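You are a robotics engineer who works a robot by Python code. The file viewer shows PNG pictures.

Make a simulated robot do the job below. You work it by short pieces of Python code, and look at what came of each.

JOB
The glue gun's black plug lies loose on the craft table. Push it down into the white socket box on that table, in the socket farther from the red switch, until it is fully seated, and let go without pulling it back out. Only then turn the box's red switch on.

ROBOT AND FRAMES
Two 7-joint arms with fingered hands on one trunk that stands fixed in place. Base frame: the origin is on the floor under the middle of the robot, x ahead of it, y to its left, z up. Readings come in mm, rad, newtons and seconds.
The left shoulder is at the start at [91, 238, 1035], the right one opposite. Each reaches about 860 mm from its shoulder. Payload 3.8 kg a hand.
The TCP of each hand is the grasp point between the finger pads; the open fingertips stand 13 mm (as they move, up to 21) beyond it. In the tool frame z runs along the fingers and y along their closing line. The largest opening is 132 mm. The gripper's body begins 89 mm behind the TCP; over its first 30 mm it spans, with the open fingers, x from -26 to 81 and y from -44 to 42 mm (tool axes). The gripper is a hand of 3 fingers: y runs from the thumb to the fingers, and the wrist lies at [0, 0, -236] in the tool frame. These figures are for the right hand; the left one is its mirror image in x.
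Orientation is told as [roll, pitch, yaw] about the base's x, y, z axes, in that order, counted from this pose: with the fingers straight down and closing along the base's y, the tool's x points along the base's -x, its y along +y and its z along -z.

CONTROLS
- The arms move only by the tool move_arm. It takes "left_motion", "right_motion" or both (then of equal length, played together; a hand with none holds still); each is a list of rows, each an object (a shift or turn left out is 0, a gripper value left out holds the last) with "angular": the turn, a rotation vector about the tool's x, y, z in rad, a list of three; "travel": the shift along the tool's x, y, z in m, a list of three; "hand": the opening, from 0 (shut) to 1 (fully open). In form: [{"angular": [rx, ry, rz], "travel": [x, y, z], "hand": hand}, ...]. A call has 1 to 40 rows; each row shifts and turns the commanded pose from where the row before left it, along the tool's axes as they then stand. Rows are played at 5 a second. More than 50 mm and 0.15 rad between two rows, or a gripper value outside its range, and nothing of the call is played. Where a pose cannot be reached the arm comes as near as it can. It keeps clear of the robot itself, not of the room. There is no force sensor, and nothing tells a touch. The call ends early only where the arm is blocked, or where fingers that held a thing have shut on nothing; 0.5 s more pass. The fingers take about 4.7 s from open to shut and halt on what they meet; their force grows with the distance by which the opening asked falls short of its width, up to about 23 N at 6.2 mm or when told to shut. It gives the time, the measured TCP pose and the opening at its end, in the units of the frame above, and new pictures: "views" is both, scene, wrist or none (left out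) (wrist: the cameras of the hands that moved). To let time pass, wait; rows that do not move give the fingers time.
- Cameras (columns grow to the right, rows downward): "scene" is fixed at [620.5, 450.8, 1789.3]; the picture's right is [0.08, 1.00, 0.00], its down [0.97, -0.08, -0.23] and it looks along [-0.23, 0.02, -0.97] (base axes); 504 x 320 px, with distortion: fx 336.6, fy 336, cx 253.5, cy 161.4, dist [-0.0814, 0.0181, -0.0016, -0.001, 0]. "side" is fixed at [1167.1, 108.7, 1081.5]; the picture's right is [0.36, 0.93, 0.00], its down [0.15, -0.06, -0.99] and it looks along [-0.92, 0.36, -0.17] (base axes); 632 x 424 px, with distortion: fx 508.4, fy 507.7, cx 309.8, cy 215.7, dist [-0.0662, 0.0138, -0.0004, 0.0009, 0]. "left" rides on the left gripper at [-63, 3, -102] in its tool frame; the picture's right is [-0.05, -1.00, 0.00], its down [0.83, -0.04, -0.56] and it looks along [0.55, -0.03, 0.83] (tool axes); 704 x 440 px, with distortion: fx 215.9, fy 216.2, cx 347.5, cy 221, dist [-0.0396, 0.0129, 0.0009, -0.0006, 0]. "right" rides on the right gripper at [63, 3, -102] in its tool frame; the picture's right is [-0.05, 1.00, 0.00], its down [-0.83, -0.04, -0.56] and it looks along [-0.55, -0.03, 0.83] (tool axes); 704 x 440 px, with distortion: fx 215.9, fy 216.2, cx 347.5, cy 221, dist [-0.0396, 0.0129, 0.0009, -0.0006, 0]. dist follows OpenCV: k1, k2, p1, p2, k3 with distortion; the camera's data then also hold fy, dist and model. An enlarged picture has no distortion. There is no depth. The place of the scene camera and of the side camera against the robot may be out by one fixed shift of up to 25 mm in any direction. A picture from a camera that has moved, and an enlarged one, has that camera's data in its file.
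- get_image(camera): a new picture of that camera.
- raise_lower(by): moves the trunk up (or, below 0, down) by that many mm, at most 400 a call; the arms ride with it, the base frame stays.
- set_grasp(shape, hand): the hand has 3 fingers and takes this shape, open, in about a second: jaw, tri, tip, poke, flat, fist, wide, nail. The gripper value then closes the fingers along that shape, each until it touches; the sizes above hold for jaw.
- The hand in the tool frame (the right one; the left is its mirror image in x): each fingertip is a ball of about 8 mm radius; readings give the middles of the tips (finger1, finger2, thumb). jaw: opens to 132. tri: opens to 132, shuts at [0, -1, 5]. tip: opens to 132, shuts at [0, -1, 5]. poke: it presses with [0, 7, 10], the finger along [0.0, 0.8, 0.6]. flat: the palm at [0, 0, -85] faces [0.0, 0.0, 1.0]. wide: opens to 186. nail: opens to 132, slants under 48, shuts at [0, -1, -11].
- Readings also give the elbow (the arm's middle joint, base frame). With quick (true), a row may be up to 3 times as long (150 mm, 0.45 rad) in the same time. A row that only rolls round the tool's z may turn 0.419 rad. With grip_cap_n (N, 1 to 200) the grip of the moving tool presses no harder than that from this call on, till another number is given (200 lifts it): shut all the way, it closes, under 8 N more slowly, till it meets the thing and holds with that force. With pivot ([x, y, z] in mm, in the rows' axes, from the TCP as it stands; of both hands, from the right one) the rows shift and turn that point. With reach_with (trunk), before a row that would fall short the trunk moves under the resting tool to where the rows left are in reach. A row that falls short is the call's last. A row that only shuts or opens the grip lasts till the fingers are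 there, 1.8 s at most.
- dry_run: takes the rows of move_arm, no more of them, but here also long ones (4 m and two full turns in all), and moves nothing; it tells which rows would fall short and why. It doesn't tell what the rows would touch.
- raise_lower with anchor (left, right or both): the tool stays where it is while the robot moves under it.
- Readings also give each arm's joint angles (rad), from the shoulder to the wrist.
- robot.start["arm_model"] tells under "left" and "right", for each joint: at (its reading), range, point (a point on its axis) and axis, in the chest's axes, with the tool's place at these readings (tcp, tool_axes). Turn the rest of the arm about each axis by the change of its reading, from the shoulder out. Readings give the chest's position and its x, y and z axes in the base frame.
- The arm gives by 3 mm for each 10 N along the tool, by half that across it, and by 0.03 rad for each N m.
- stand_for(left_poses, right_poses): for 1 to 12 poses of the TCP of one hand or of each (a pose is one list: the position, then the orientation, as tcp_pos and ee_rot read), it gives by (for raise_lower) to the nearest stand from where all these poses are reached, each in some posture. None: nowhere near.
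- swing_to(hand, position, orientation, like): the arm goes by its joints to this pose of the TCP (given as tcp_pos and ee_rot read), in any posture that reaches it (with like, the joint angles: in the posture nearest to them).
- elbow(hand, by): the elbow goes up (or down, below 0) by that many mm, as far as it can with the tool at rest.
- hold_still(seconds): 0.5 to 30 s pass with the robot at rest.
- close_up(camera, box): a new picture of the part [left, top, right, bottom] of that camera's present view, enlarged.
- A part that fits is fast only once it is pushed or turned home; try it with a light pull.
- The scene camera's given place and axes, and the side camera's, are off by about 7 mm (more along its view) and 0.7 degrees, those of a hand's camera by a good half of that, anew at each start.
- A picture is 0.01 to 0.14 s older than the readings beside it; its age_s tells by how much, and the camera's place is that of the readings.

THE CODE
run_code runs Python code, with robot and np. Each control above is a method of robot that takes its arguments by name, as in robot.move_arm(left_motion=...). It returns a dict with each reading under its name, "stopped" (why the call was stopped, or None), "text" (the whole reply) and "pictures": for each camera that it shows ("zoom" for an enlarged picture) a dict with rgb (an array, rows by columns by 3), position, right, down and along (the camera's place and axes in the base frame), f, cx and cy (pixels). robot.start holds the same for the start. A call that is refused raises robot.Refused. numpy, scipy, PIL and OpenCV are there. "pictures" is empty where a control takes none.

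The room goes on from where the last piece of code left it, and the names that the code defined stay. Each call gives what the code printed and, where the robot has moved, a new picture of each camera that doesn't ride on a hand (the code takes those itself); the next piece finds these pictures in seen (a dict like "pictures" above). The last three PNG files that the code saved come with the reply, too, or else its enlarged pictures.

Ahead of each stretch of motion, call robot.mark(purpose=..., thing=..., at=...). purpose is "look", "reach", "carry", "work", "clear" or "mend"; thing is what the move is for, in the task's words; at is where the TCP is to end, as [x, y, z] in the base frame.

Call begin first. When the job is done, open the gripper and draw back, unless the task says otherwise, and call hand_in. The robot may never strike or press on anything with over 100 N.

Request:
begin()

```text
The code runs in /workdir/runs/start0.
clock: 0.0
left_tcp_pos: [280.5, 386.3, 1098.1]
left_ee_rot: [0.002, -0.001, 0.002]
left_gripper_width: 131.7
left_shape: jaw
left_fingertips: [[-12.3, 73.9, 5.2], [11.3, 74.1, 4.5], [-0.3, -75.4, 4.2]]
left_joint angles: [1.367, 2.505, -0.361, 2.004, -0.668, 1.806, -1.194]
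left_elbow: [10.1, 474.1, 1242.0]
right_tcp_pos: [369.2, 53.0, 1066.1]
right_ee_rot: [0.0, -0.001, -0.002]
right_gripper_width: 131.7
right_shape: jaw
right_fingertips: [[12.8, 73.6, 5.4], [-12.0, 73.3, 5.5], [-0.7, -74.4, 3.8]]
right_joint angles: [2.377, 0.536, -0.881, 1.635, 1.951, -2.011, 0.215]
right_elbow: [399.0, -213.0, 1168.0]
trunk travel left (down, up): [-342.0, 140.0]
chest position: [48.2, 0.5, 1041.3]
chest axes: [[0.8684, 0.0003, -0.4959], [-0.0004, 1.0, 0.0], [0.4959, 0.0002, 0.8684]]
at 0 s; pictures: scene, side
```

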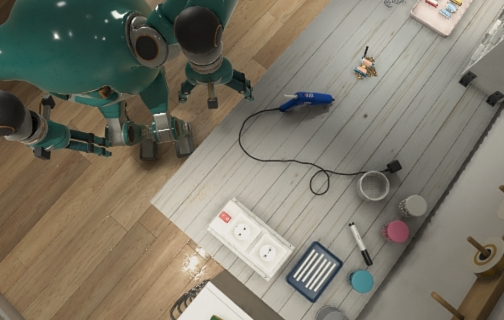

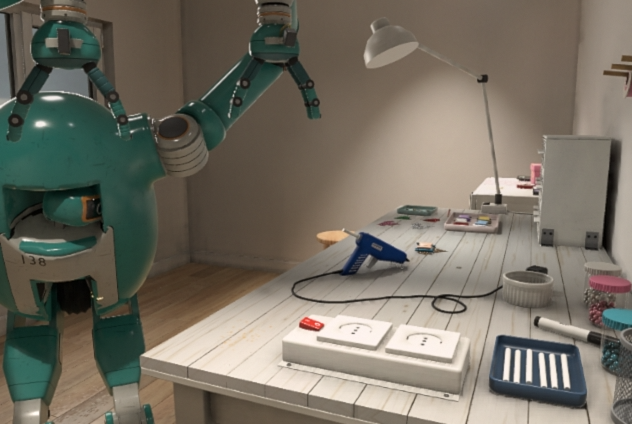

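```python
import numpy as np, cv2
from PIL import Image
print(robot.start.keys())
print(robot.start['arm_model'])
def save(p,name):
    Image.fromarray(p['rgb']).save(name)
def cu(cam,box,name):
    r=robot.close_up(camera=cam,box=box)
    p=r['pictures']['zoom']
    save(p,name)
    print({k:v for k,v in p.items() if k!='rgb'},p['rgb'].shape)
    return p
z1=cu('scene',[350,140,430,205],'a.png')
z2=cu('scene',[200,190,305,290],'b.png')
z3=cu('side',[480,245,580,315],'c.png')
```

```text
dict_keys(['stopped', 'text', 'clock', 'left_tcp_pos', 'left_ee_rot', 'left_gripper_width', 'left_shape', 'left_fingertips', 'left_joint angles', 'left_elbow', 'right_tcp_pos', 'right_ee_rot', 'right_gripper_width', 'right_shape', 'right_fingertips', 'right_joint angles', 'right_elbow', 'trunk travel left (down, up)', 'chest position', 'chest axes', 'pictures', 'arm_model'])
{'left': {'at': [1.36642, 2.50525, -0.36111, 2.00416, -0.66881, 1.80659, -1.19415], 'range': [[-1.15192, 2.96706], [-0.40143, 2.56563], [-2.56563, 2.56563], [0.03491, 2.51327], [-2.86234, 2.86234], [-2.00713, 2.00713], [-3.00197, 3.00197]], 'point': [[20.0, 173.9, 0.0], [40.0, 238.1, 15.5], [-16.2, 309.1, 49.7], [-133.3, 473.1, 155.4], [-79.3, 458.2, 237.9], [56.0, 386.0, 369.9], [83.4, 386.0, 322.2]], 'axis': [[0.0, -0.9553, -0.2955], [0.203, -0.2894, 0.9355], [0.5804, -0.7339, -0.353], [0.6661, 0.6772, -0.3127], [-0.6689, 0.3569, -0.6521], [0.318, 0.9303, 0.1829], [-0.4971, -0.0007, 0.8677]], 'slides': [False, False, False, False, False, False, False], 'tcp': [173.5, 386.1, 164.8], 'tool_axes': [[-0.8677, -0.0011, -0.4971], [-0.0013, 1.0, 0.0001], [0.4971, 0.0007, -0.8677]]}, 'right': {'at': [2.37627, 0.53617, -0.88087, 1.63607, 1.95128, -2.0101, 0.21415], 'range': [[-1.15192, 2.96706], [-0.40143, 2.56563], [-2.56563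, 2.56563], [0.03491, 2.51327], [-2.86234, 2.86234], [-2.00713, 2.00713], [-3.00197, 3.00197]], 'point': [[20.0, -173.9, 0.0], [34.1, -232.5, 33.5], [99.3, -234.1, 105.0], [241.4, -211.6, 281.4], [224.7, -126.2, 330.0], [148.4, 52.8, 385.7], [175.7, 52.8, 337.9]], 'axis': [[0.0, -0.9553, 0.2955], [0.7212, -0.2047, -0.6618], [0.6735, -0.0164, 0.739], [-0.6594, -0.465, 0.5907], [-0.3772, 0.8844, 0.275], [0.8487, 0.2112, 0.4849], [0.4959, 0.0008, -0.8684]], 'slides': [False, False, False, False, False, False, False], 'tcp': [265.6, 53.0, 180.4], 'tool_axes': [[-0.8684, 0.0014, -0.4959], [0.0009, 1.0, 0.0014], [0.4959, 0.0008, -0.8684]]}}
{'position': array([ 620.5,  450.8, 1789.3]), 'right': array([0.0776, 0.997 , 0.    ]), 'down': array([ 0.9701, -0.0755, -0.2308]), 'along': array([-0.2301,  0.0179, -0.973 ]), 'f': 1609.5, 'cx': -413.7, 'cy': 103.9, 'age_s': 0.031} (319, 504, 3)
{'position': array([ 620.5,  450.8, 1789.3]), 'right': array([0.0776, 0.997 , 0.    ]), 'down': array([ 0.9701, -0.0755, -0.2308]), 'along': array([-0.2301,  0.0179, -0.973 ]), 'f': 1050.1, 'cx': 254.8, 'cy': -89.6, 'age_s': 0.031} (319, 504, 3)
{'position': array([1167.1,  108.7, 1081.5]), 'right': array([0.3637, 0.9315, 0.    ]), 'down': array([ 0.1543, -0.0602, -0.9862]), 'along': array([-0.9187,  0.3586, -0.1657]), 'f': 2977.8, 'cx': -992.5, 'cy': -173.5, 'age_s': 0.033} (421, 632, 3)
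at 0 s; pictures: a.png, b.png, c.png
```

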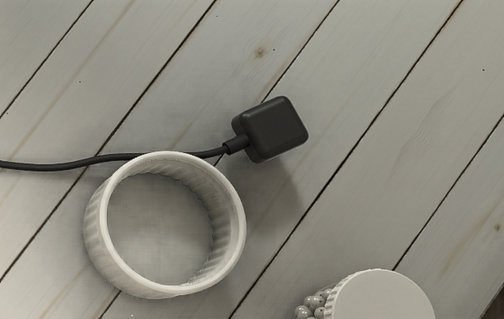

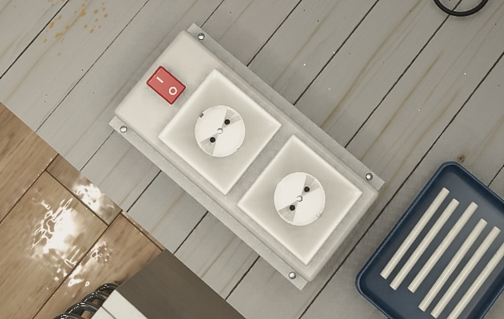

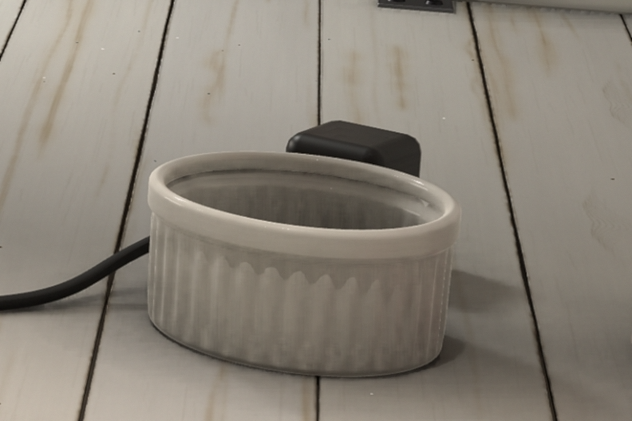

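```python
z4=cu('scene',[375,152,415,180],'a.png')
z5=cu('side',[270,295,480,410],'b.png')
z6=cu('side',[375,310,475,375],'c.png')
def up(name,s=2):
    im=Image.open(name); im.resize((im.width*s,im.height*s),Image.LANCZOS).save(name)
up('a.png');up('b.png');up('c.png')
```

```text
{'position': array([ 620.5,  450.8, 1789.3]), 'right': array([0.0776, 0.997 , 0.    ]), 'down': array([ 0.9701, -0.0755, -0.2308]), 'along': array([-0.2301,  0.0179, -0.973 ]), 'f': 3742.8, 'cx': -1348.3, 'cy': 105.6, 'age_s': 0.031} (319, 504, 3)
{'position': array([1167.1,  108.7, 1081.5]), 'right': array([0.3637, 0.9315, 0.    ]), 'down': array([ 0.1543, -0.0602, -0.9862]), 'along': array([-0.9187,  0.3586, -0.1657]), 'f': 1507.3, 'cx': 119.4, 'cy': -200.6, 'age_s': 0.033} (421, 632, 3)
{'position': array([1167.1,  108.7, 1081.5]), 'right': array([0.3637, 0.9315, 0.    ]), 'down': array([ 0.1543, -0.0602, -0.9862]), 'along': array([-0.9187,  0.3586, -0.1657]), 'f': 3153.9, 'cx': -405.8, 'cy': -584.9, 'age_s': 0.033} (421, 632, 3)
at 0 s; pictures: a.png, b.png, c.png
```

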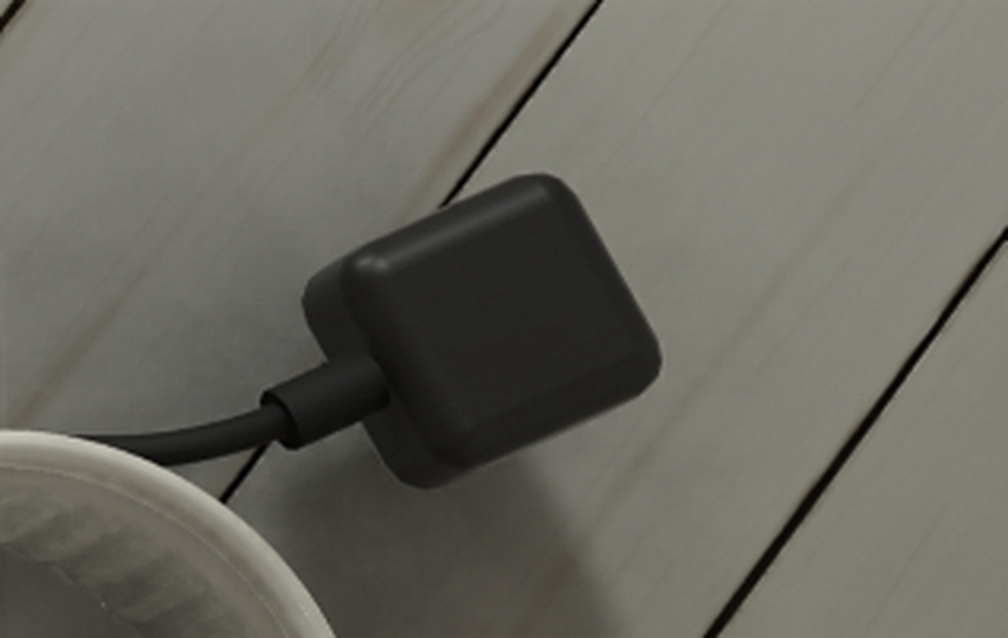

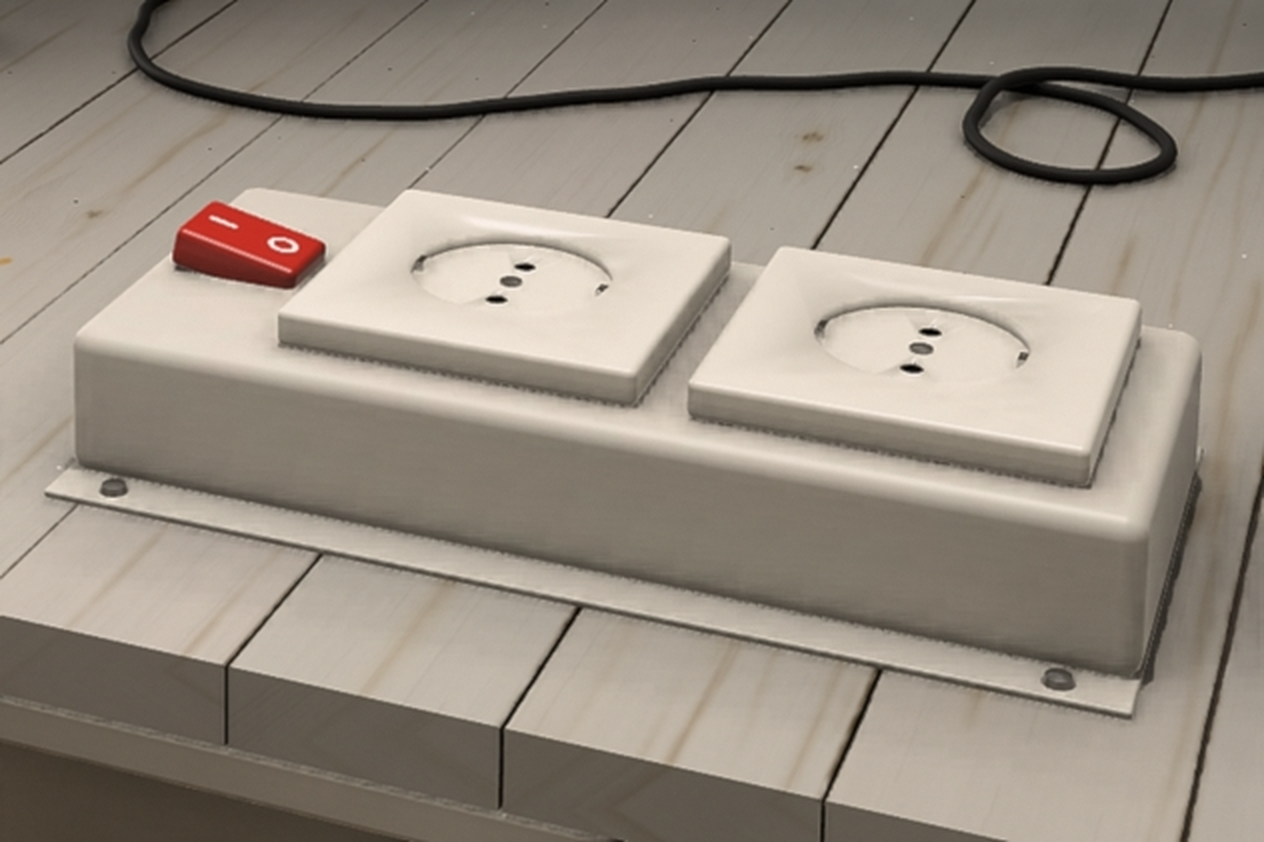

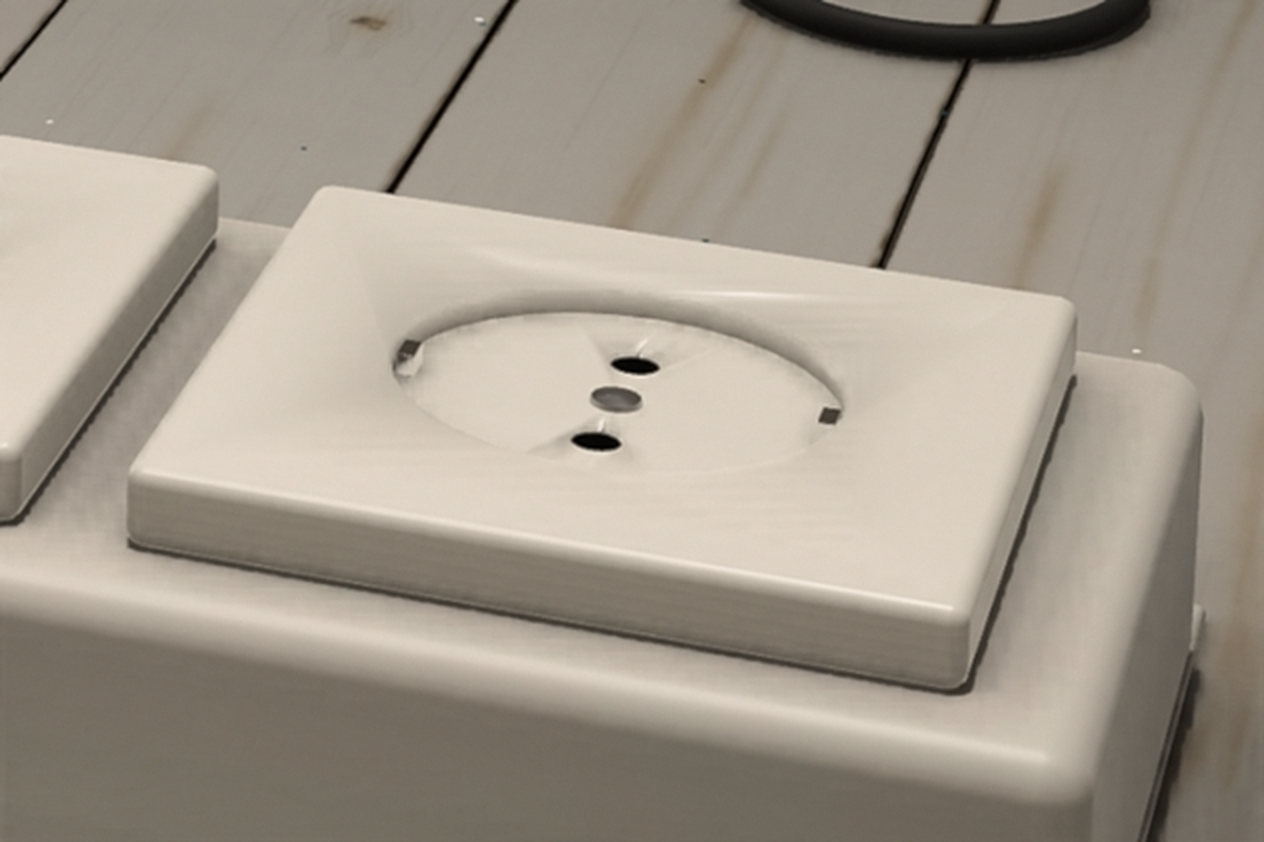

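```python
def ray(p,u,v):
    if 'dist' in p and p['dist'] is not None and np.any(np.array(p['dist'])!=0):
        K=np.array([[p['f'],0,p['cx']],[0,p.get('fy',p['f']),p['cy']],[0,0,1]])
        x,y=cv2.undistortPoints(np.array([[[u,v]]],float),K,np.array(p['dist'],float))[0,0]
    else:
        x,y=(u-p['cx'])/p['f'],(v-p['cy'])/p['f']
    d=np.array(p['along'])+x*np.array(p['right'])+y*np.array(p['down'])
    return np.array(p['position'],float),d/np.linalg.norm(d)
def tri(*rs):
    A=np.zeros((3,3));b=np.zeros(3)
    for o,d in rs:
        M=np.eye(3)-np.outer(d,d);A+=M;b+=M@o
    x=np.linalg.solve(A,b)
    return x.round(1),[round(float(np.linalg.norm(np.cross(x-o,d))),1) for o,d in rs]
def onz(r,z):
    o,d=r;return (o+d*(z-o[2])/d[2]).round(1)
print('far hole A',tri(ray(z2,306.5,189),ray(z6,635/2,365/2)))
print('far hole B',tri(ray(z2,292.3,208),ray(z6,596/2,441/2)))
print('near hole A',tri(ray(z2,227,122),ray(z5,525/2,267/2)))
print('near hole B',tri(ray(z2,212.5,140),ray(z5,496/2,299/2)))
print('screw1',tri(ray(z2,123,129),ray(z5,114/2,486/2)))
print('screw2',tri(ray(z2,292.5,275),ray(z5,1058/2,678/2)))
print('O',tri(ray(z2,173,91),ray(z5,283/2,244/2)))
print('I',tri(ray(z2,160,80.5),ray(z5,223/2,222/2)))
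print('plug top',tri(ray(z4,505/2,315/2),ray(z3,352,133)))
for c in ['left','right']:
    r=robot.get_image(camera=c);p=r['pictures'][c];save(p,c+'.png');print({k:v for k,v in p.items() if k!='rgb'})
    globals()['w0'+c]=p
```

```text
far hole A (array([644.2, 486.6, 813.3]), [10.2, 10.2])
far hole B (array([659.4, 472.1, 813.4]), [10.6, 10.6])
near hole A (array([580.7, 419.2, 813.9]), [10.1, 10.1])
near hole B (array([595.6, 404.7, 814. ]), [10.3, 10.3])
screw1 (array([579.1, 319.4, 776.5]), [10.1, 10.1])
screw2 (array([719.5, 468.2, 774.4]), [11.1, 11.1])
O (array([549.6, 371.6, 814.5]), [10.1, 10.1])
I (array([539.5, 360.4, 817.8]), [10.1, 10.1])
plug top (array([432.9, 887.2, 815.6]), [7.2, 7.2])
{'position': array([ 343.4,  389.6, 1199.7]), 'right': array([ 5.390e-02, -9.986e-01, -1.000e-04]), 'down': array([-0.8309, -0.0449,  0.5545]), 'along': array([-0.5537, -0.0298, -0.8321]), 'f': 215.9, 'cx': 347.5, 'cy': 221.0, 'fy': 216.2, 'dist': array([-0.0396,  0.0129,  0.0009, -0.0006,  0.    ]), 'model': 'radial', 'age_s': 0.023}
{'position': array([ 306.8,   57.7, 1167.7]), 'right': array([0.0522, 0.9986, 0.0018]), 'down': array([ 0.8313, -0.0444,  0.554 ]), 'along': array([ 0.5533, -0.0274, -0.8325]), 'f': 215.9, 'cx': 347.5, 'cy': 221.0, 'fy': 216.2, 'dist': array([-0.0396,  0.0129,  0.0009, -0.0006,  0.    ]), 'model': 'radial', 'age_s': 0.031}
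at 0 s; pictures: left.png, right.png
```

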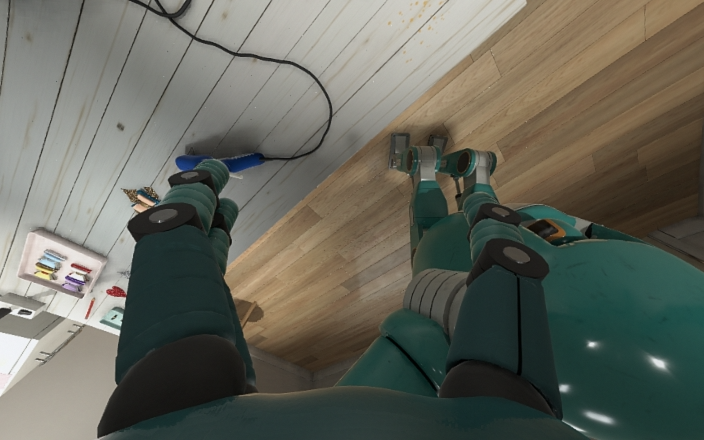

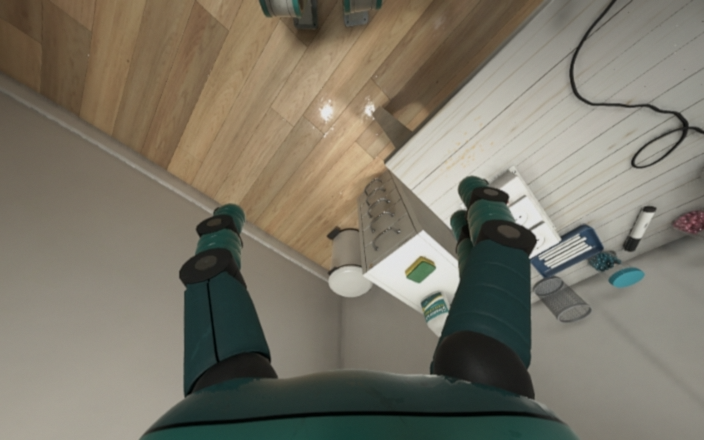

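```python
from scipy.spatial.transform import Rotation as Rot
R0=np.diag([-1.,1,-1])
def rpy2R(e): return Rot.from_euler('xyz',e).as_matrix()@R0
def R2rpy(R): return Rot.from_matrix(R@R0.T).as_euler('xyz')
def mkR(yaw,tilt,az):
    # yaw of hand (deg), fingers leaning by tilt (deg) toward azimuth az (deg)
    R=rpy2R([0,0,np.radians(yaw)])
    a=np.radians(az); ax=np.array([np.sin(a),-np.cos(a),0])
    return Rot.from_rotvec(ax*np.radians(tilt)).as_matrix()@R
print(mkR(107,30,107).round(2))
for yaw in [107,-73]:
  for tilt in [0,10,20,25,30,35,40,45]:
    R=mkR(yaw,tilt,107)
    R2=mkR(yaw-61,tilt,46)
    out=[]
    for poses in ([[433,887,805,*R2rpy(R)]],[[652,479,825,*R2rpy(R2)]],[[433,887,805,*R2rpy(R)],[433,887,880,*R2rpy(R)],[652,479,825,*R2rpy(R2)],[652,479,880,*R2rpy(R2)]]):
        r=robot.stand_for(left_poses=[[float(x) for x in q] for q in poses])
        out.append(r.get('by'))
    print(yaw,tilt,out)
print(r)
z7=cu('scene',[248,234,288,272],'a.png');up('a.png')
z8=cu('side',[515,255,565,290],'b.png');up('b.png')
z9=cu('scene',[225,75,435,210],'c.png');up('c.png')
```

```text
[[ 0.25 -0.96 -0.15]
 [-0.83 -0.29  0.48]
 [-0.5   0.   -0.87]]
107 0 [None, None, None]
107 10 [None, 0.0, None]
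107 20 [None, 0.0, None]
107 25 [None, 0.0, None]
107 30 [None, -100.0, None]
107 35 [None, 0.0, None]
107 40 [None, 0.0, None]
107 45 [None, 0.0, None]
-73 0 [None, None, None]
-73 10 [None, 0.0, None]
-73 20 [None, 0.0, None]
-73 25 [None, 0.0, None]
-73 30 [None, -100.0, None]
-73 35 [None, 0.0, None]
-73 40 [None, 0.0, None]
-73 45 [None, 0.0, None]
{'stopped': None, 'text': 'by: None', 'by': None, 'pictures': {}}
{'position': array([ 620.5,  450.8, 1789.3]), 'right': array([0.0776, 0.997 , 0.    ]), 'down': array([ 0.9701, -0.0755, -0.2308]), 'along': array([-0.2301,  0.0179, -0.973 ]), 'f': 2749.7, 'cx': 131.6, 'cy': -596.8, 'age_s': 0.031} (319, 504, 3)
{'position': array([1167.1,  108.7, 1081.5]), 'right': array([0.3637, 0.9315, 0.    ]), 'down': array([ 0.1543, -0.0602, -0.9862]), 'along': array([-0.9187,  0.3586, -0.1657]), 'f': 5955.6, 'cx': -2417.3, 'cy': -466.1, 'age_s': 0.033} (421, 632, 3)
{'position': array([ 620.5,  450.8, 1789.3]), 'right': array([0.0776, 0.997 , 0.    ]), 'down': array([ 0.9701, -0.0755, -0.2308]), 'along': array([-0.2301,  0.0179, -0.973 ]), 'f': 772.0, 'cx': 70.3, 'cy': 203.8, 'age_s': 0.031} (319, 504, 3)
at 0 s; pictures: scene, side, a.png, b.png, c.png
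```

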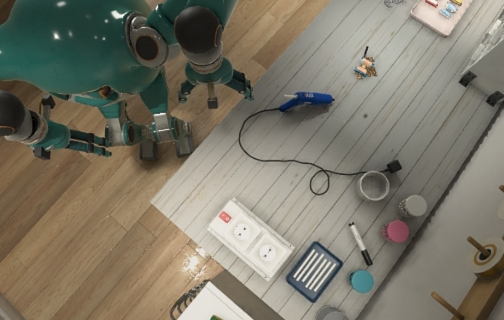

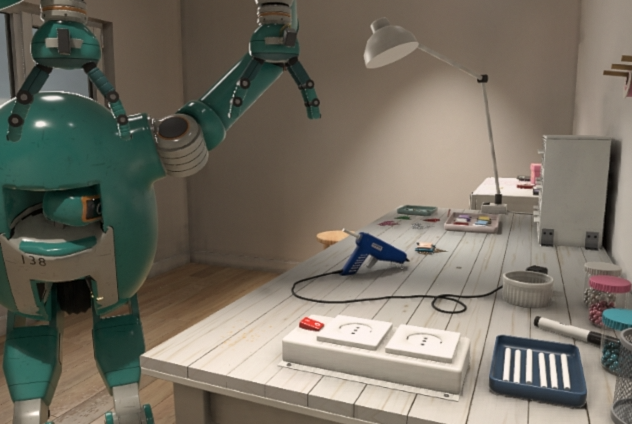

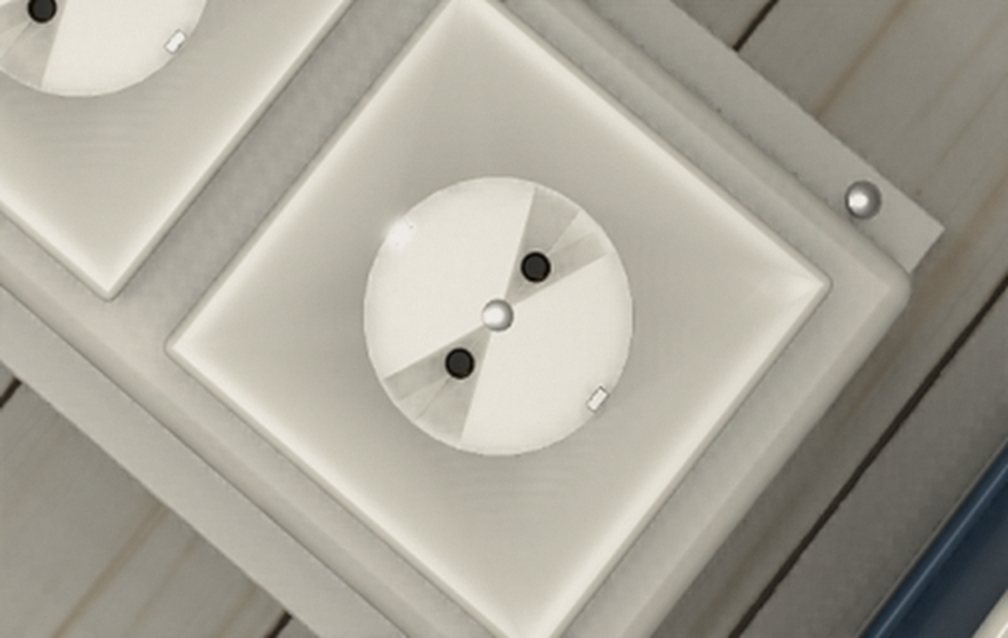

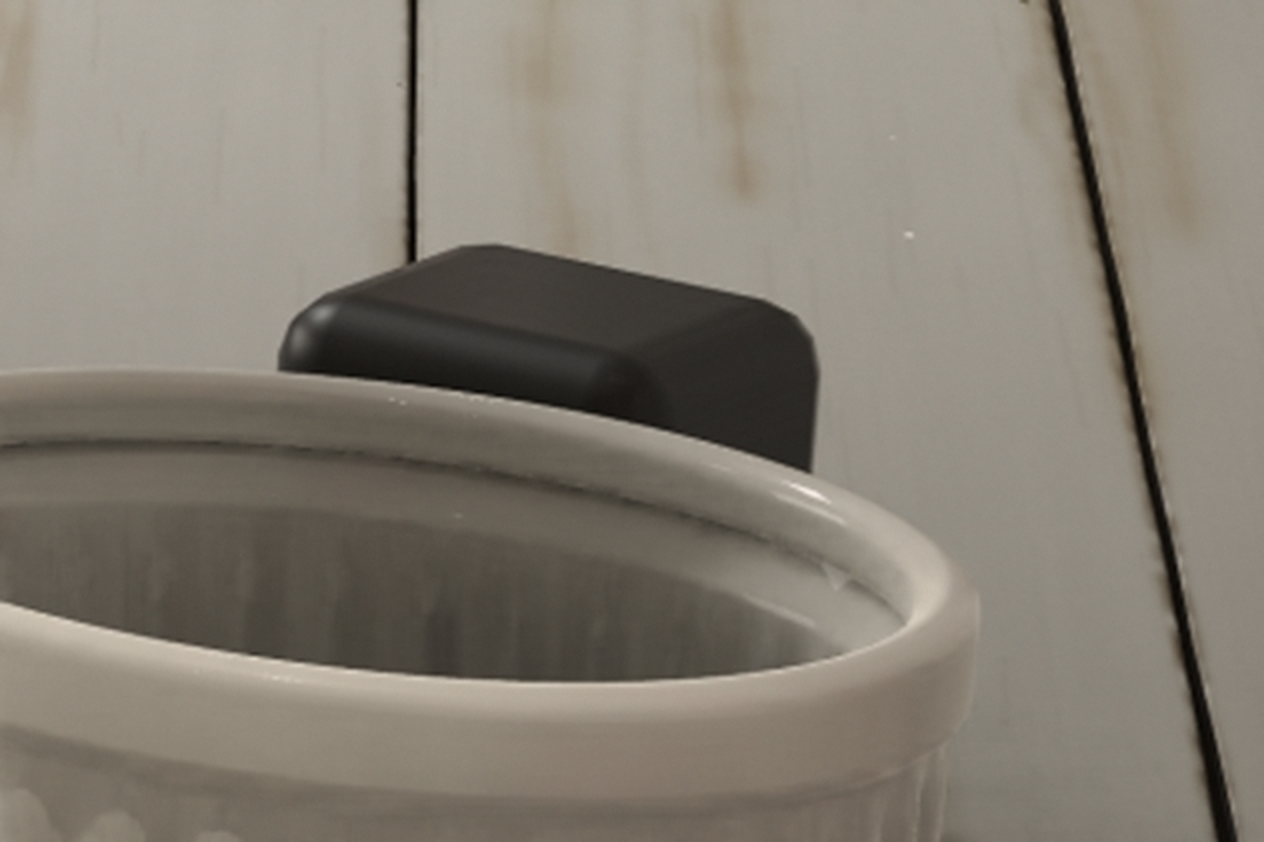

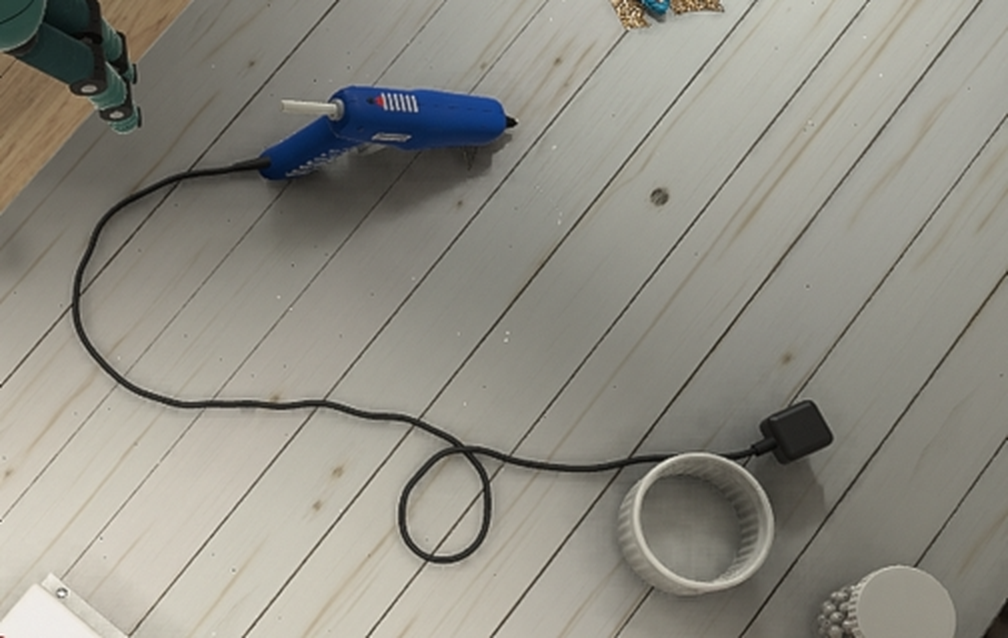

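```python
def sf(*poses):
    return robot.stand_for(left_poses=[[float(x) for x in list(p)+list(R2rpy(R))] for p,R in poses]).get('by')
for az in [60,75,90]:
  for tilt in [25,35,45,55,65,75]:
    print(az,tilt,[sf((P,mkR(az,tilt,az))) for P in ([433,887,805],[425,870,805],[415,850,805])])
```

```text
60 25 [None, None, -100.0]
60 35 [None, 0.0, 0.0]
60 45 [-100.0, -100.0, -100.0]
60 55 [-100.0, -100.0, -100.0]
60 65 [-200.0, -100.0, 0.0]
60 75 [-200.0, -100.0, 0.0]
75 25 [None, None, None]
75 35 [None, -100.0, -100.0]
75 45 [-100.0, -100.0, -100.0]
75 55 [-100.0, -100.0, -100.0]
75 65 [-200.0, -100.0, 0.0]
75 75 [-200.0, -100.0, 0.0]
90 25 [None, None, None]
90 35 [None, None, -100.0]
90 45 [-100.0, -100.0, -100.0]
90 55 [-100.0, -100.0, -100.0]
90 65 [-200.0, -200.0, -200.0]
90 75 [-200.0, -200.0, -100.0]
at 0 s; pictures: scene, side
```

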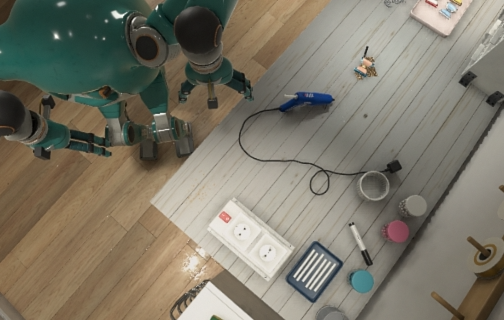

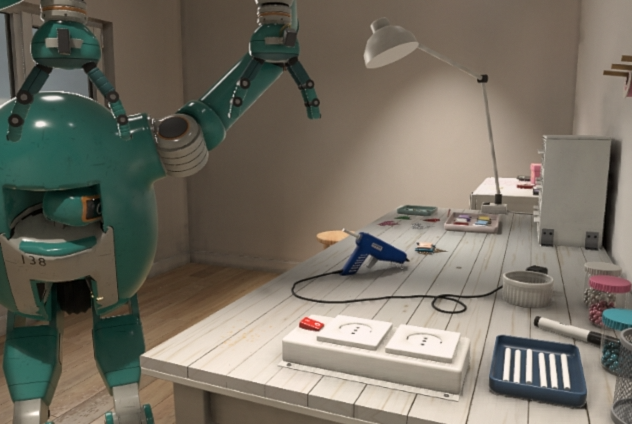

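```python
def zoom(cam,box):
    return robot.close_up(camera=cam,box=[int(b) for b in box])['pictures']['zoom']
SZ={'scene':(504,320),'side':(632,424),'left':(704,440),'right':(704,440)}
def zc(cam,u,v,k=6):
    W,H=SZ[cam];w,h=W/k,H/k
    l=min(max(u-w/2,0),W-w);t=min(max(v-h/2,0),H-h)
    return zoom(cam,[l,t,l+w,t+h])
def sheet(ps,name,cols=2):
    W=704;H=440
    rows=(len(ps)+cols-1)//cols
    im=np.zeros((rows*H,cols*W,3),np.uint8)
    for i,p in enumerate(ps):
        a=p['rgb'] if isinstance(p,dict) else p
        im[(i//cols)*H:(i//cols)*H+a.shape[0],(i%cols)*W:(i%cols)*W+a.shape[1]]=a
    Image.fromarray(im).save(name)
A=[zc('scene',150,201),zc('side',141,356),zc('left',520,10),zc('right',385,164)]
B=[zc('scene',350,110),zc('side',440,265),zc('left',150,145),zc('right',520,190)]
C=[zc('scene',215,90,4),zc('side',275,95,4),zc('scene',60,140,4),zc('side',70,115,4)]
sheet(A,'a.png');sheet(B,'b.png');sheet(C,'c.png')
```

```text
Traceback (most recent call last):
  File "code6", line 20, in <module>
    sheet(A,'a.png');sheet(B,'b.png');sheet(C,'c.png')
    ~~~~~^^^^^^^^^^^
  File "code6", line 15, in sheet
    im[(i//cols)*H:(i//cols)*H+a.shape[0],(i%cols)*W:(i%cols)*W+a.shape[1]]=a
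    ~~^^^^^^^^^^^^^^^^^^^^^^^^^^^^^^^^^^^^^^^^^^^^^^^^^^^^^^^^^^^^^^^^^^^^^
ValueError: could not broadcast input array from shape (442,704,3) into shape (440,704,3)
at 0 s; pictures: 126_zoom.png, 127_zoom.png, 128_zoom.png
```

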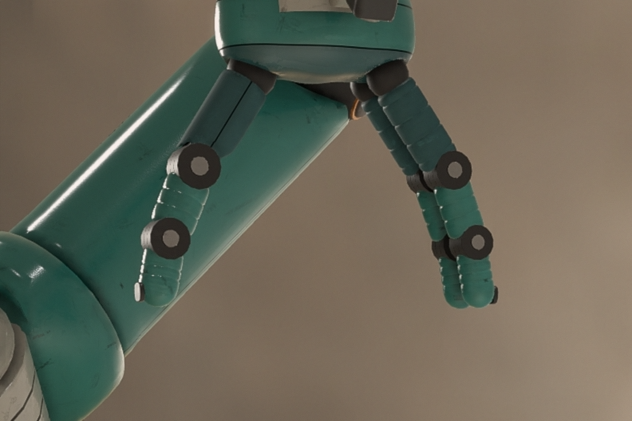

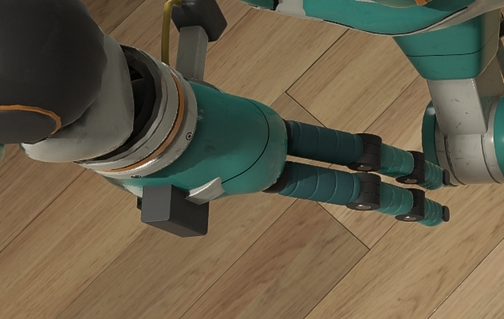

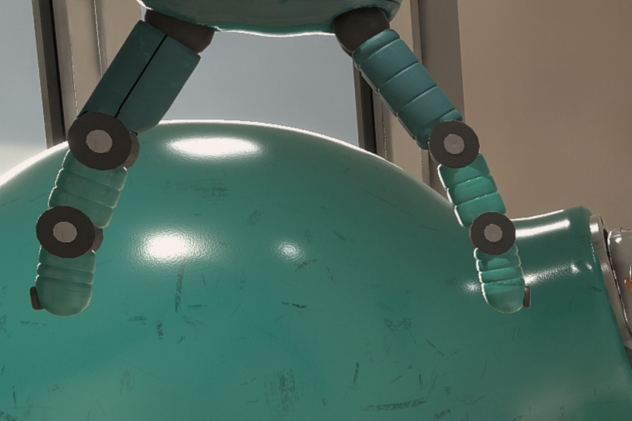

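```python
def sheet(ps,name,cols=2):
    W=700;H=440
    rows=(len(ps)+cols-1)//cols
    im=np.zeros((rows*H,cols*W,3),np.uint8)
    for i,p in enumerate(ps):
        a=(p['rgb'] if isinstance(p,dict) else p)[:H,:W]
        im[(i//cols)*H:(i//cols)*H+a.shape[0],(i%cols)*W:(i%cols)*W+a.shape[1]]=a
    Image.fromarray(im).save(name)
def proj(p,X):
    d=np.array(X,float)-p['position'];z=d@p['along'];x=d@p['right']/z;y=d@p['down']/z
    if 'dist' in p:
        k1,k2,p1,p2,k3=p['dist'];r2=x*x+y*y;s=1+k1*r2+k2*r2*r2
        x,y=x*s+2*p1*x*y+p2*(r2+2*x*x),y*s+p1*(r2+2*y*y)+2*p2*x*y
    return np.array([p['f']*x+p['cx'],p.get('fy',p['f'])*y+p['cy']])
def tips(r,h):
    return np.array(r[h+'_tcp_pos'])+np.array(r[h+'_fingertips'])@rpy2R(r[h+'_ee_rot']).T
TL=tips(robot.start,'left');TR=tips(robot.start,'right')
def draw(p,pts,col=(255,0,0)):
    a=(p['rgb']).copy()
    for X in pts:
        u,v=proj(p,X)
        if abs(u)<5000 and abs(v)<5000: cv2.circle(a,(int(round(u)),int(round(v))),2,col,-1)
    return a
sheet(A,'a.png');sheet(B,'b.png');sheet([draw(p,list(TL)+list(TR)) for p in C],'c.png')
for p in C: print([proj(p,X).round() for X in list(TL)+list(TR)])
```

```text
[array([377., 166.]), array([374., 128.]), array([115., 165.]), array([-187.,  333.]), array([-189.,  374.]), array([-448.,  373.])]
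[array([474., 328.]), array([456., 327.]), array([153., 325.]), array([-277.,  408.]), array([-277.,  410.]), array([-730.,  409.])]
[array([955., -21.]), array([953., -57.]), array([707., -21.]), array([420., 138.]), array([419., 177.]), array([173., 176.])]
[array([1231.,  254.]), array([1213.,  253.]), array([919., 251.]), array([501., 332.]), array([502., 334.]), array([ 62., 333.])]
at 0 s; pictures: a.png, b.png, c.png
```

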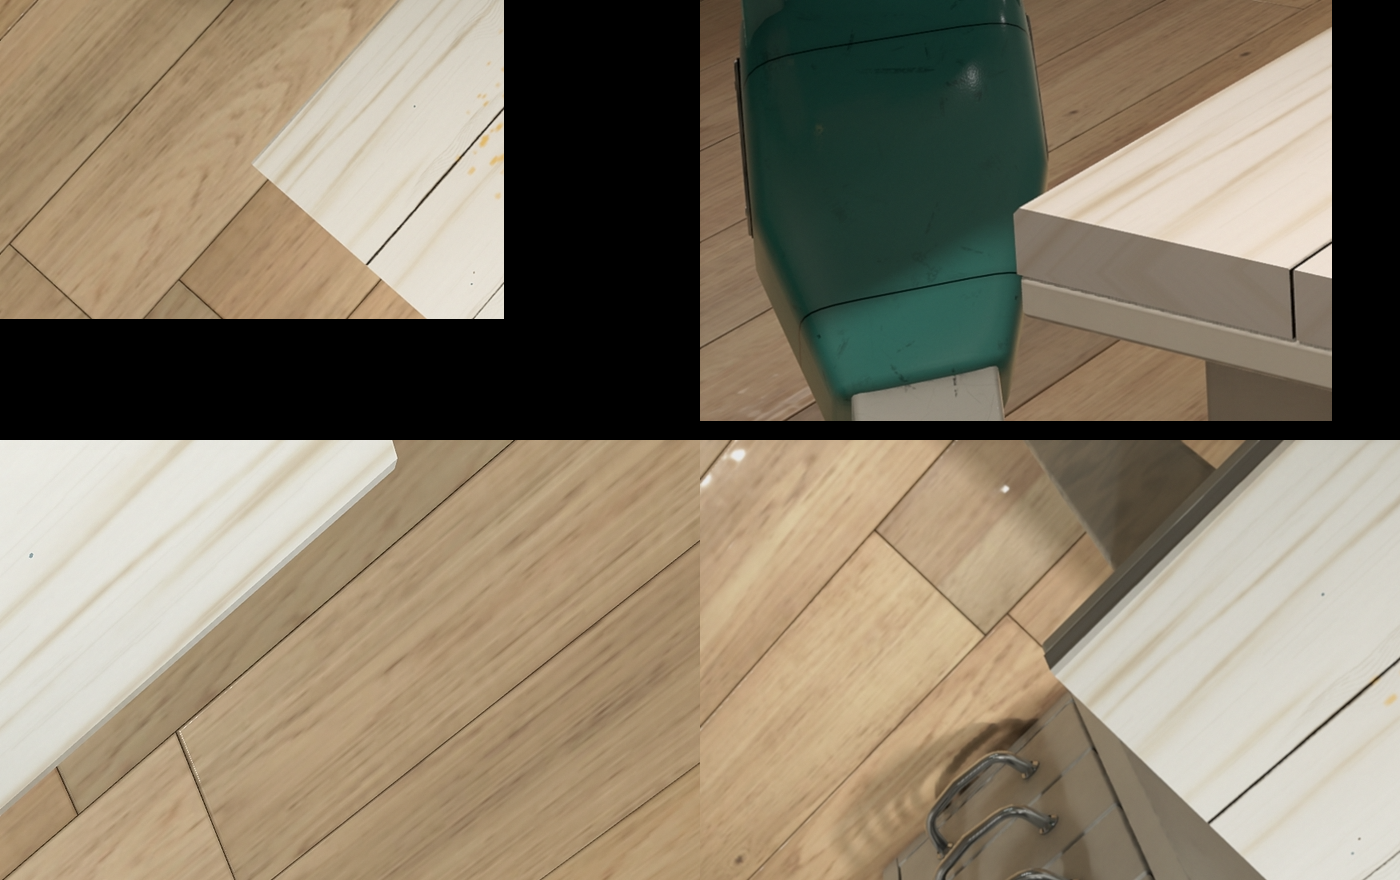

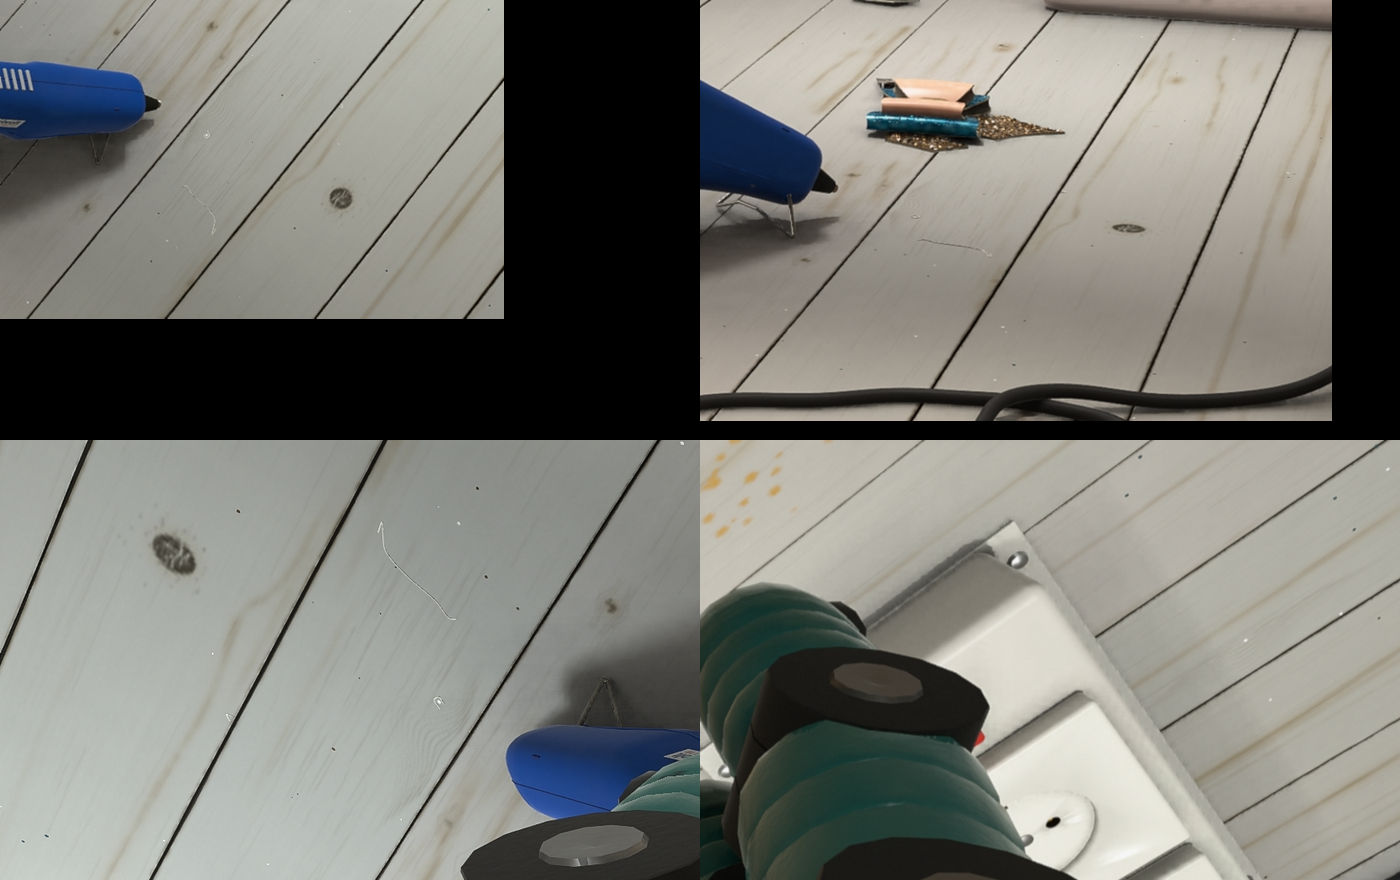

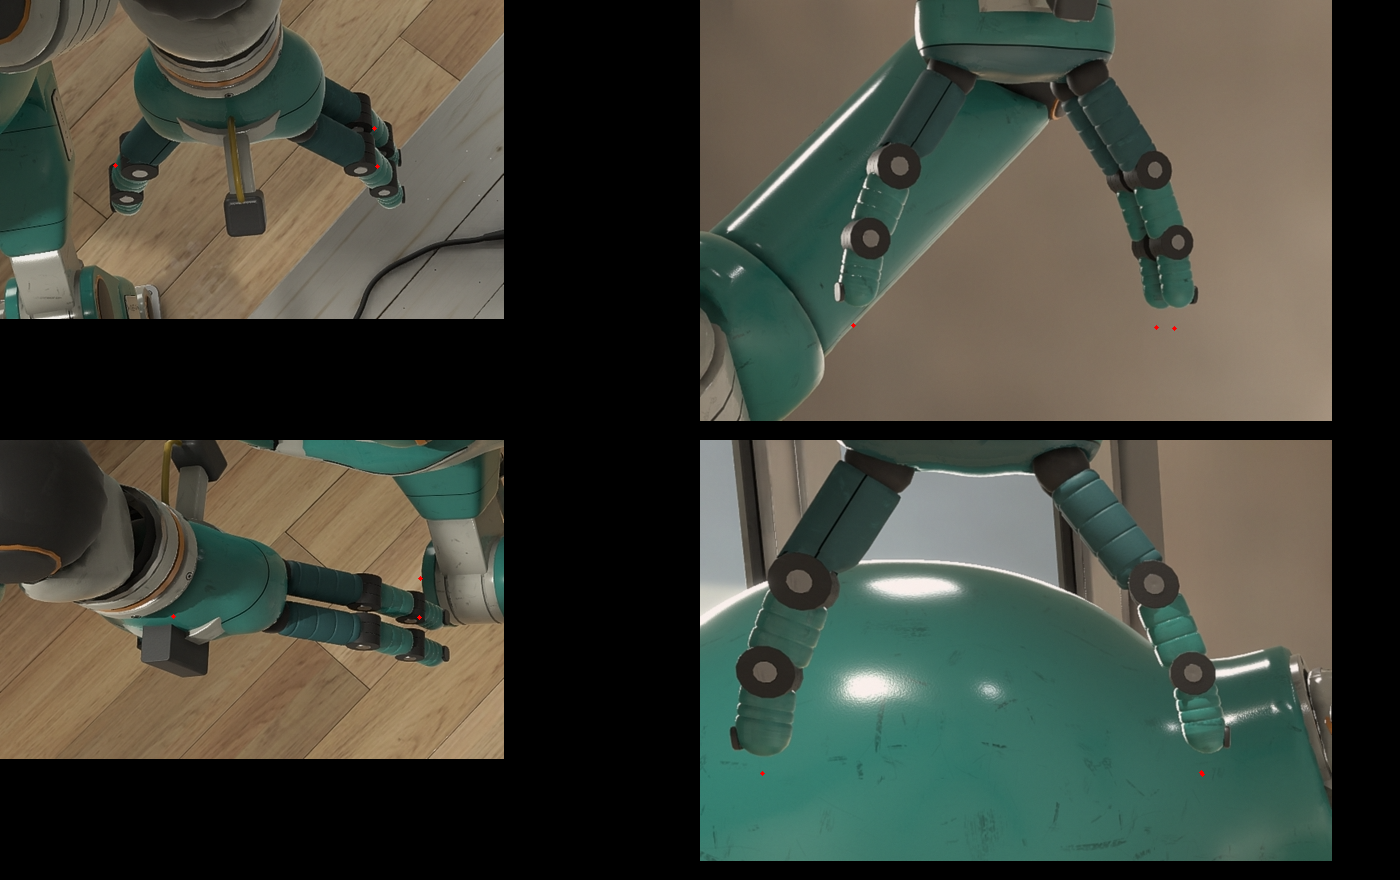

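```python
from scipy.optimize import least_squares
CAMS=['scene','side','left','right']
COR={c:np.zeros(6) for c in CAMS}
def fix(p,cam,cor=None):
    c=(cor or COR)[cam]
    M=np.array([p['right'],p['down'],p['along']]).T
    U,_,Vt=np.linalg.svd(M);M=U@Vt
    q=dict(p)
    q['position']=np.array(p['position'])+(M@c[:3] if cam in('left','right') else c[:3])
    M2=M@Rot.from_rotvec(c[3:]).as_matrix()
    q['right'],q['down'],q['along']=M2.T
    return q
OBS=[] # name, cam, pic, u,v, sigma
def ob(n,cam,p,u,v,s=1.5): OBS.append((n,cam,p,u,v,s))
KN={'L1':TL[0],'L2':TL[1],'LT':TL[2],'R1':TR[0],'R2':TR[1],'RT':TR[2]}
ob('L1','scene',C[0],390,194,3);ob('L2','scene',C[0],387,156,4);ob('LT','scene',C[0],128,199,4)
ob('L1','side',C[1],478,291,3);ob('L2','side',C[1],460,290,3);ob('LT','side',C[1],159,288,3)
ob('R1','scene',C[2],431,173,3);ob('R2','scene',C[2],431,212,3)
ob('R2','side',C[3],504,292,3);ob('RT','side',C[3],64,291,3)
ob('t_corner','scene',A[0],255,166);ob('t_corner','side',A[1],321,209);ob('t_corner','left',A[2],394,18);ob('t_corner','right',A[3],359,238)
ob('t_groove','scene',A[0],367,264);ob('t_groove','side',A[1],593,269);ob('t_groove','right',A[3],509,383)
ob('t_speck','scene',A[0],414.5,106);ob('t_speck','left',A[2],31,115);ob('t_speck','right',A[3],623,154)
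ob('t_speck2','scene',A[0],474,272);ob('t_speck2','right',A[3],659,399)
ob('t_knot','scene',B[0],341,198);ob('t_knot','side',B[1],428,228);ob('t_knot','left',B[2],174,114)
ob('t_drop','scene',B[0],207,135);ob('t_drop','side',B[1],216,217);ob('t_drop','left',B[2],438,261)
ob('t_k2','scene',B[0],87,207);ob('t_k2','side',B[1],106,260);ob('t_k2','left',B[2],611,166)
ob('screw3','scene',z2,201,36.5,1);ob('screw3','right',B[3],318,120,2)
ob('nA','scene',z2,227,122,1);ob('nA','side',z5,525/2,267/2,1);ob('nA','right',B[3],353,382)
ob('nB','scene',z2,212.5,140,1);ob('nB','side',z5,496/2,299/2,1)
ob('fA','scene',z7,535.5/2,267/2,1);ob('fA','side',z6,635/2,365/2,1)
ob('fB','scene',z7,459.5/2,363/2,1);ob('fB','side',z6,596/2,441/2,1)
ob('screw1','scene',z2,123,129,1);ob('screw1','side',z5,114/2,486/2,1)
ob('screw2','scene',z2,292.5,275,1);ob('screw2','side',z5,1058/2,678/2,1)
ob('plugtop','scene',z4,505/2,313/2,3);ob('plugtop','side',z8,548/2,296/2,4)
LM={}
def BA(verbose=True):
    global COR,ZT
    names=sorted({o[0] for o in OBS if o[0] not in KN})
    x0=[np.concatenate([COR[c] for c in CAMS]),np.zeros(3),[760.]]
    for n in names:
        rs=[ray(fix(o[2],o[1]),o[3],o[4]) for o in OBS if o[0]==n]
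        x0.append(tri(*rs)[0] if len(rs)>1 else onz(rs[0],760))
    x0=np.concatenate(x0)
    def f(x,det=False):
        cor={c:x[6*i:6*i+6] for i,c in enumerate(CAMS)};sh=x[24:27];zt=x[27]
        P=dict(KN);P.update({n:x[28+3*i:31+3*i] for i,n in enumerate(names)})
        res=[];cache={}
        for n,cam,p,u,v,s in OBS:
            if id(p) not in cache: cache[id(p)]=fix(p,cam,cor)
            e=(proj(cache[id(p)],P[n])-[u,v]);res+=list(e/s)
            if det and np.abs(e/s).max()>1.5: print('res',n,cam,e.round(1))
        for c in CAMS:
            if c in('left','right'): res+=list(cor[c][:3]/2.5)+list(cor[c][3:]/0.005)
            else: res+=list((cor[c][:3]-sh)/5)+list(cor[c][3:]/0.009)
        res+=list(sh/14)
        res+=[(P[n][2]-zt)/0.3 for n in names if n.startswith('t_')]
        return (np.array(res),cor,P,zt) if det else np.array(res)
    s=least_squares(f,x0,x_scale='jac')
    _,COR,P,ZT=f(s.x,True);LM.update(P)
    if verbose:
        print('cost',s.cost,'ZT',ZT)
        for c in CAMS: print(c,COR[c][:3].round(1),np.degrees(COR[c][3:]).round(2))
        for n in names: print(n,P[n].round(1))
BA()
print(np.linalg.norm(LM['fA']-LM['fB']))
```

```text
cost 14.443705320796106 ZT 751.6374030750629
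scene [-16.   -3.1  -6.2] [ 0.18 -0.51  0.97]
side [ -1.9  -1.5 -12.9] [-0.25 -0.03  0.1 ]
left [-0.6  2.1  0.6] [-0.24  0.   -0.3 ]
right [-2.9  0.1 -4.9] [-0.01  0.19 -0.02]
fA [630.9 480.3 793.5]
fB [645.7 465.5 793.5]
nA [564.4 413.  793.4]
nB [579.3 398.4 793.8]
plugtop [421.7 885.5 794.1]
screw1 [560.3 312.2 755. ]
screw2 [707.3 460.3 754.6]
screw3 [478.4 393.4 753.5]
t_corner [454.7 126.3 751.7]
t_drop [193.5 769.2 751.6]
t_groove [511.6 183.9 751.6]
t_k2 [229.9 696.2 751.6]
t_knot [238.1 837.2 751.6]
t_speck [431.4 211.6 751.6]
t_speck2 [520.8 239.  751.6]
20.891914087187242
at 0 s; pictures: none, as the robot has not moved
```

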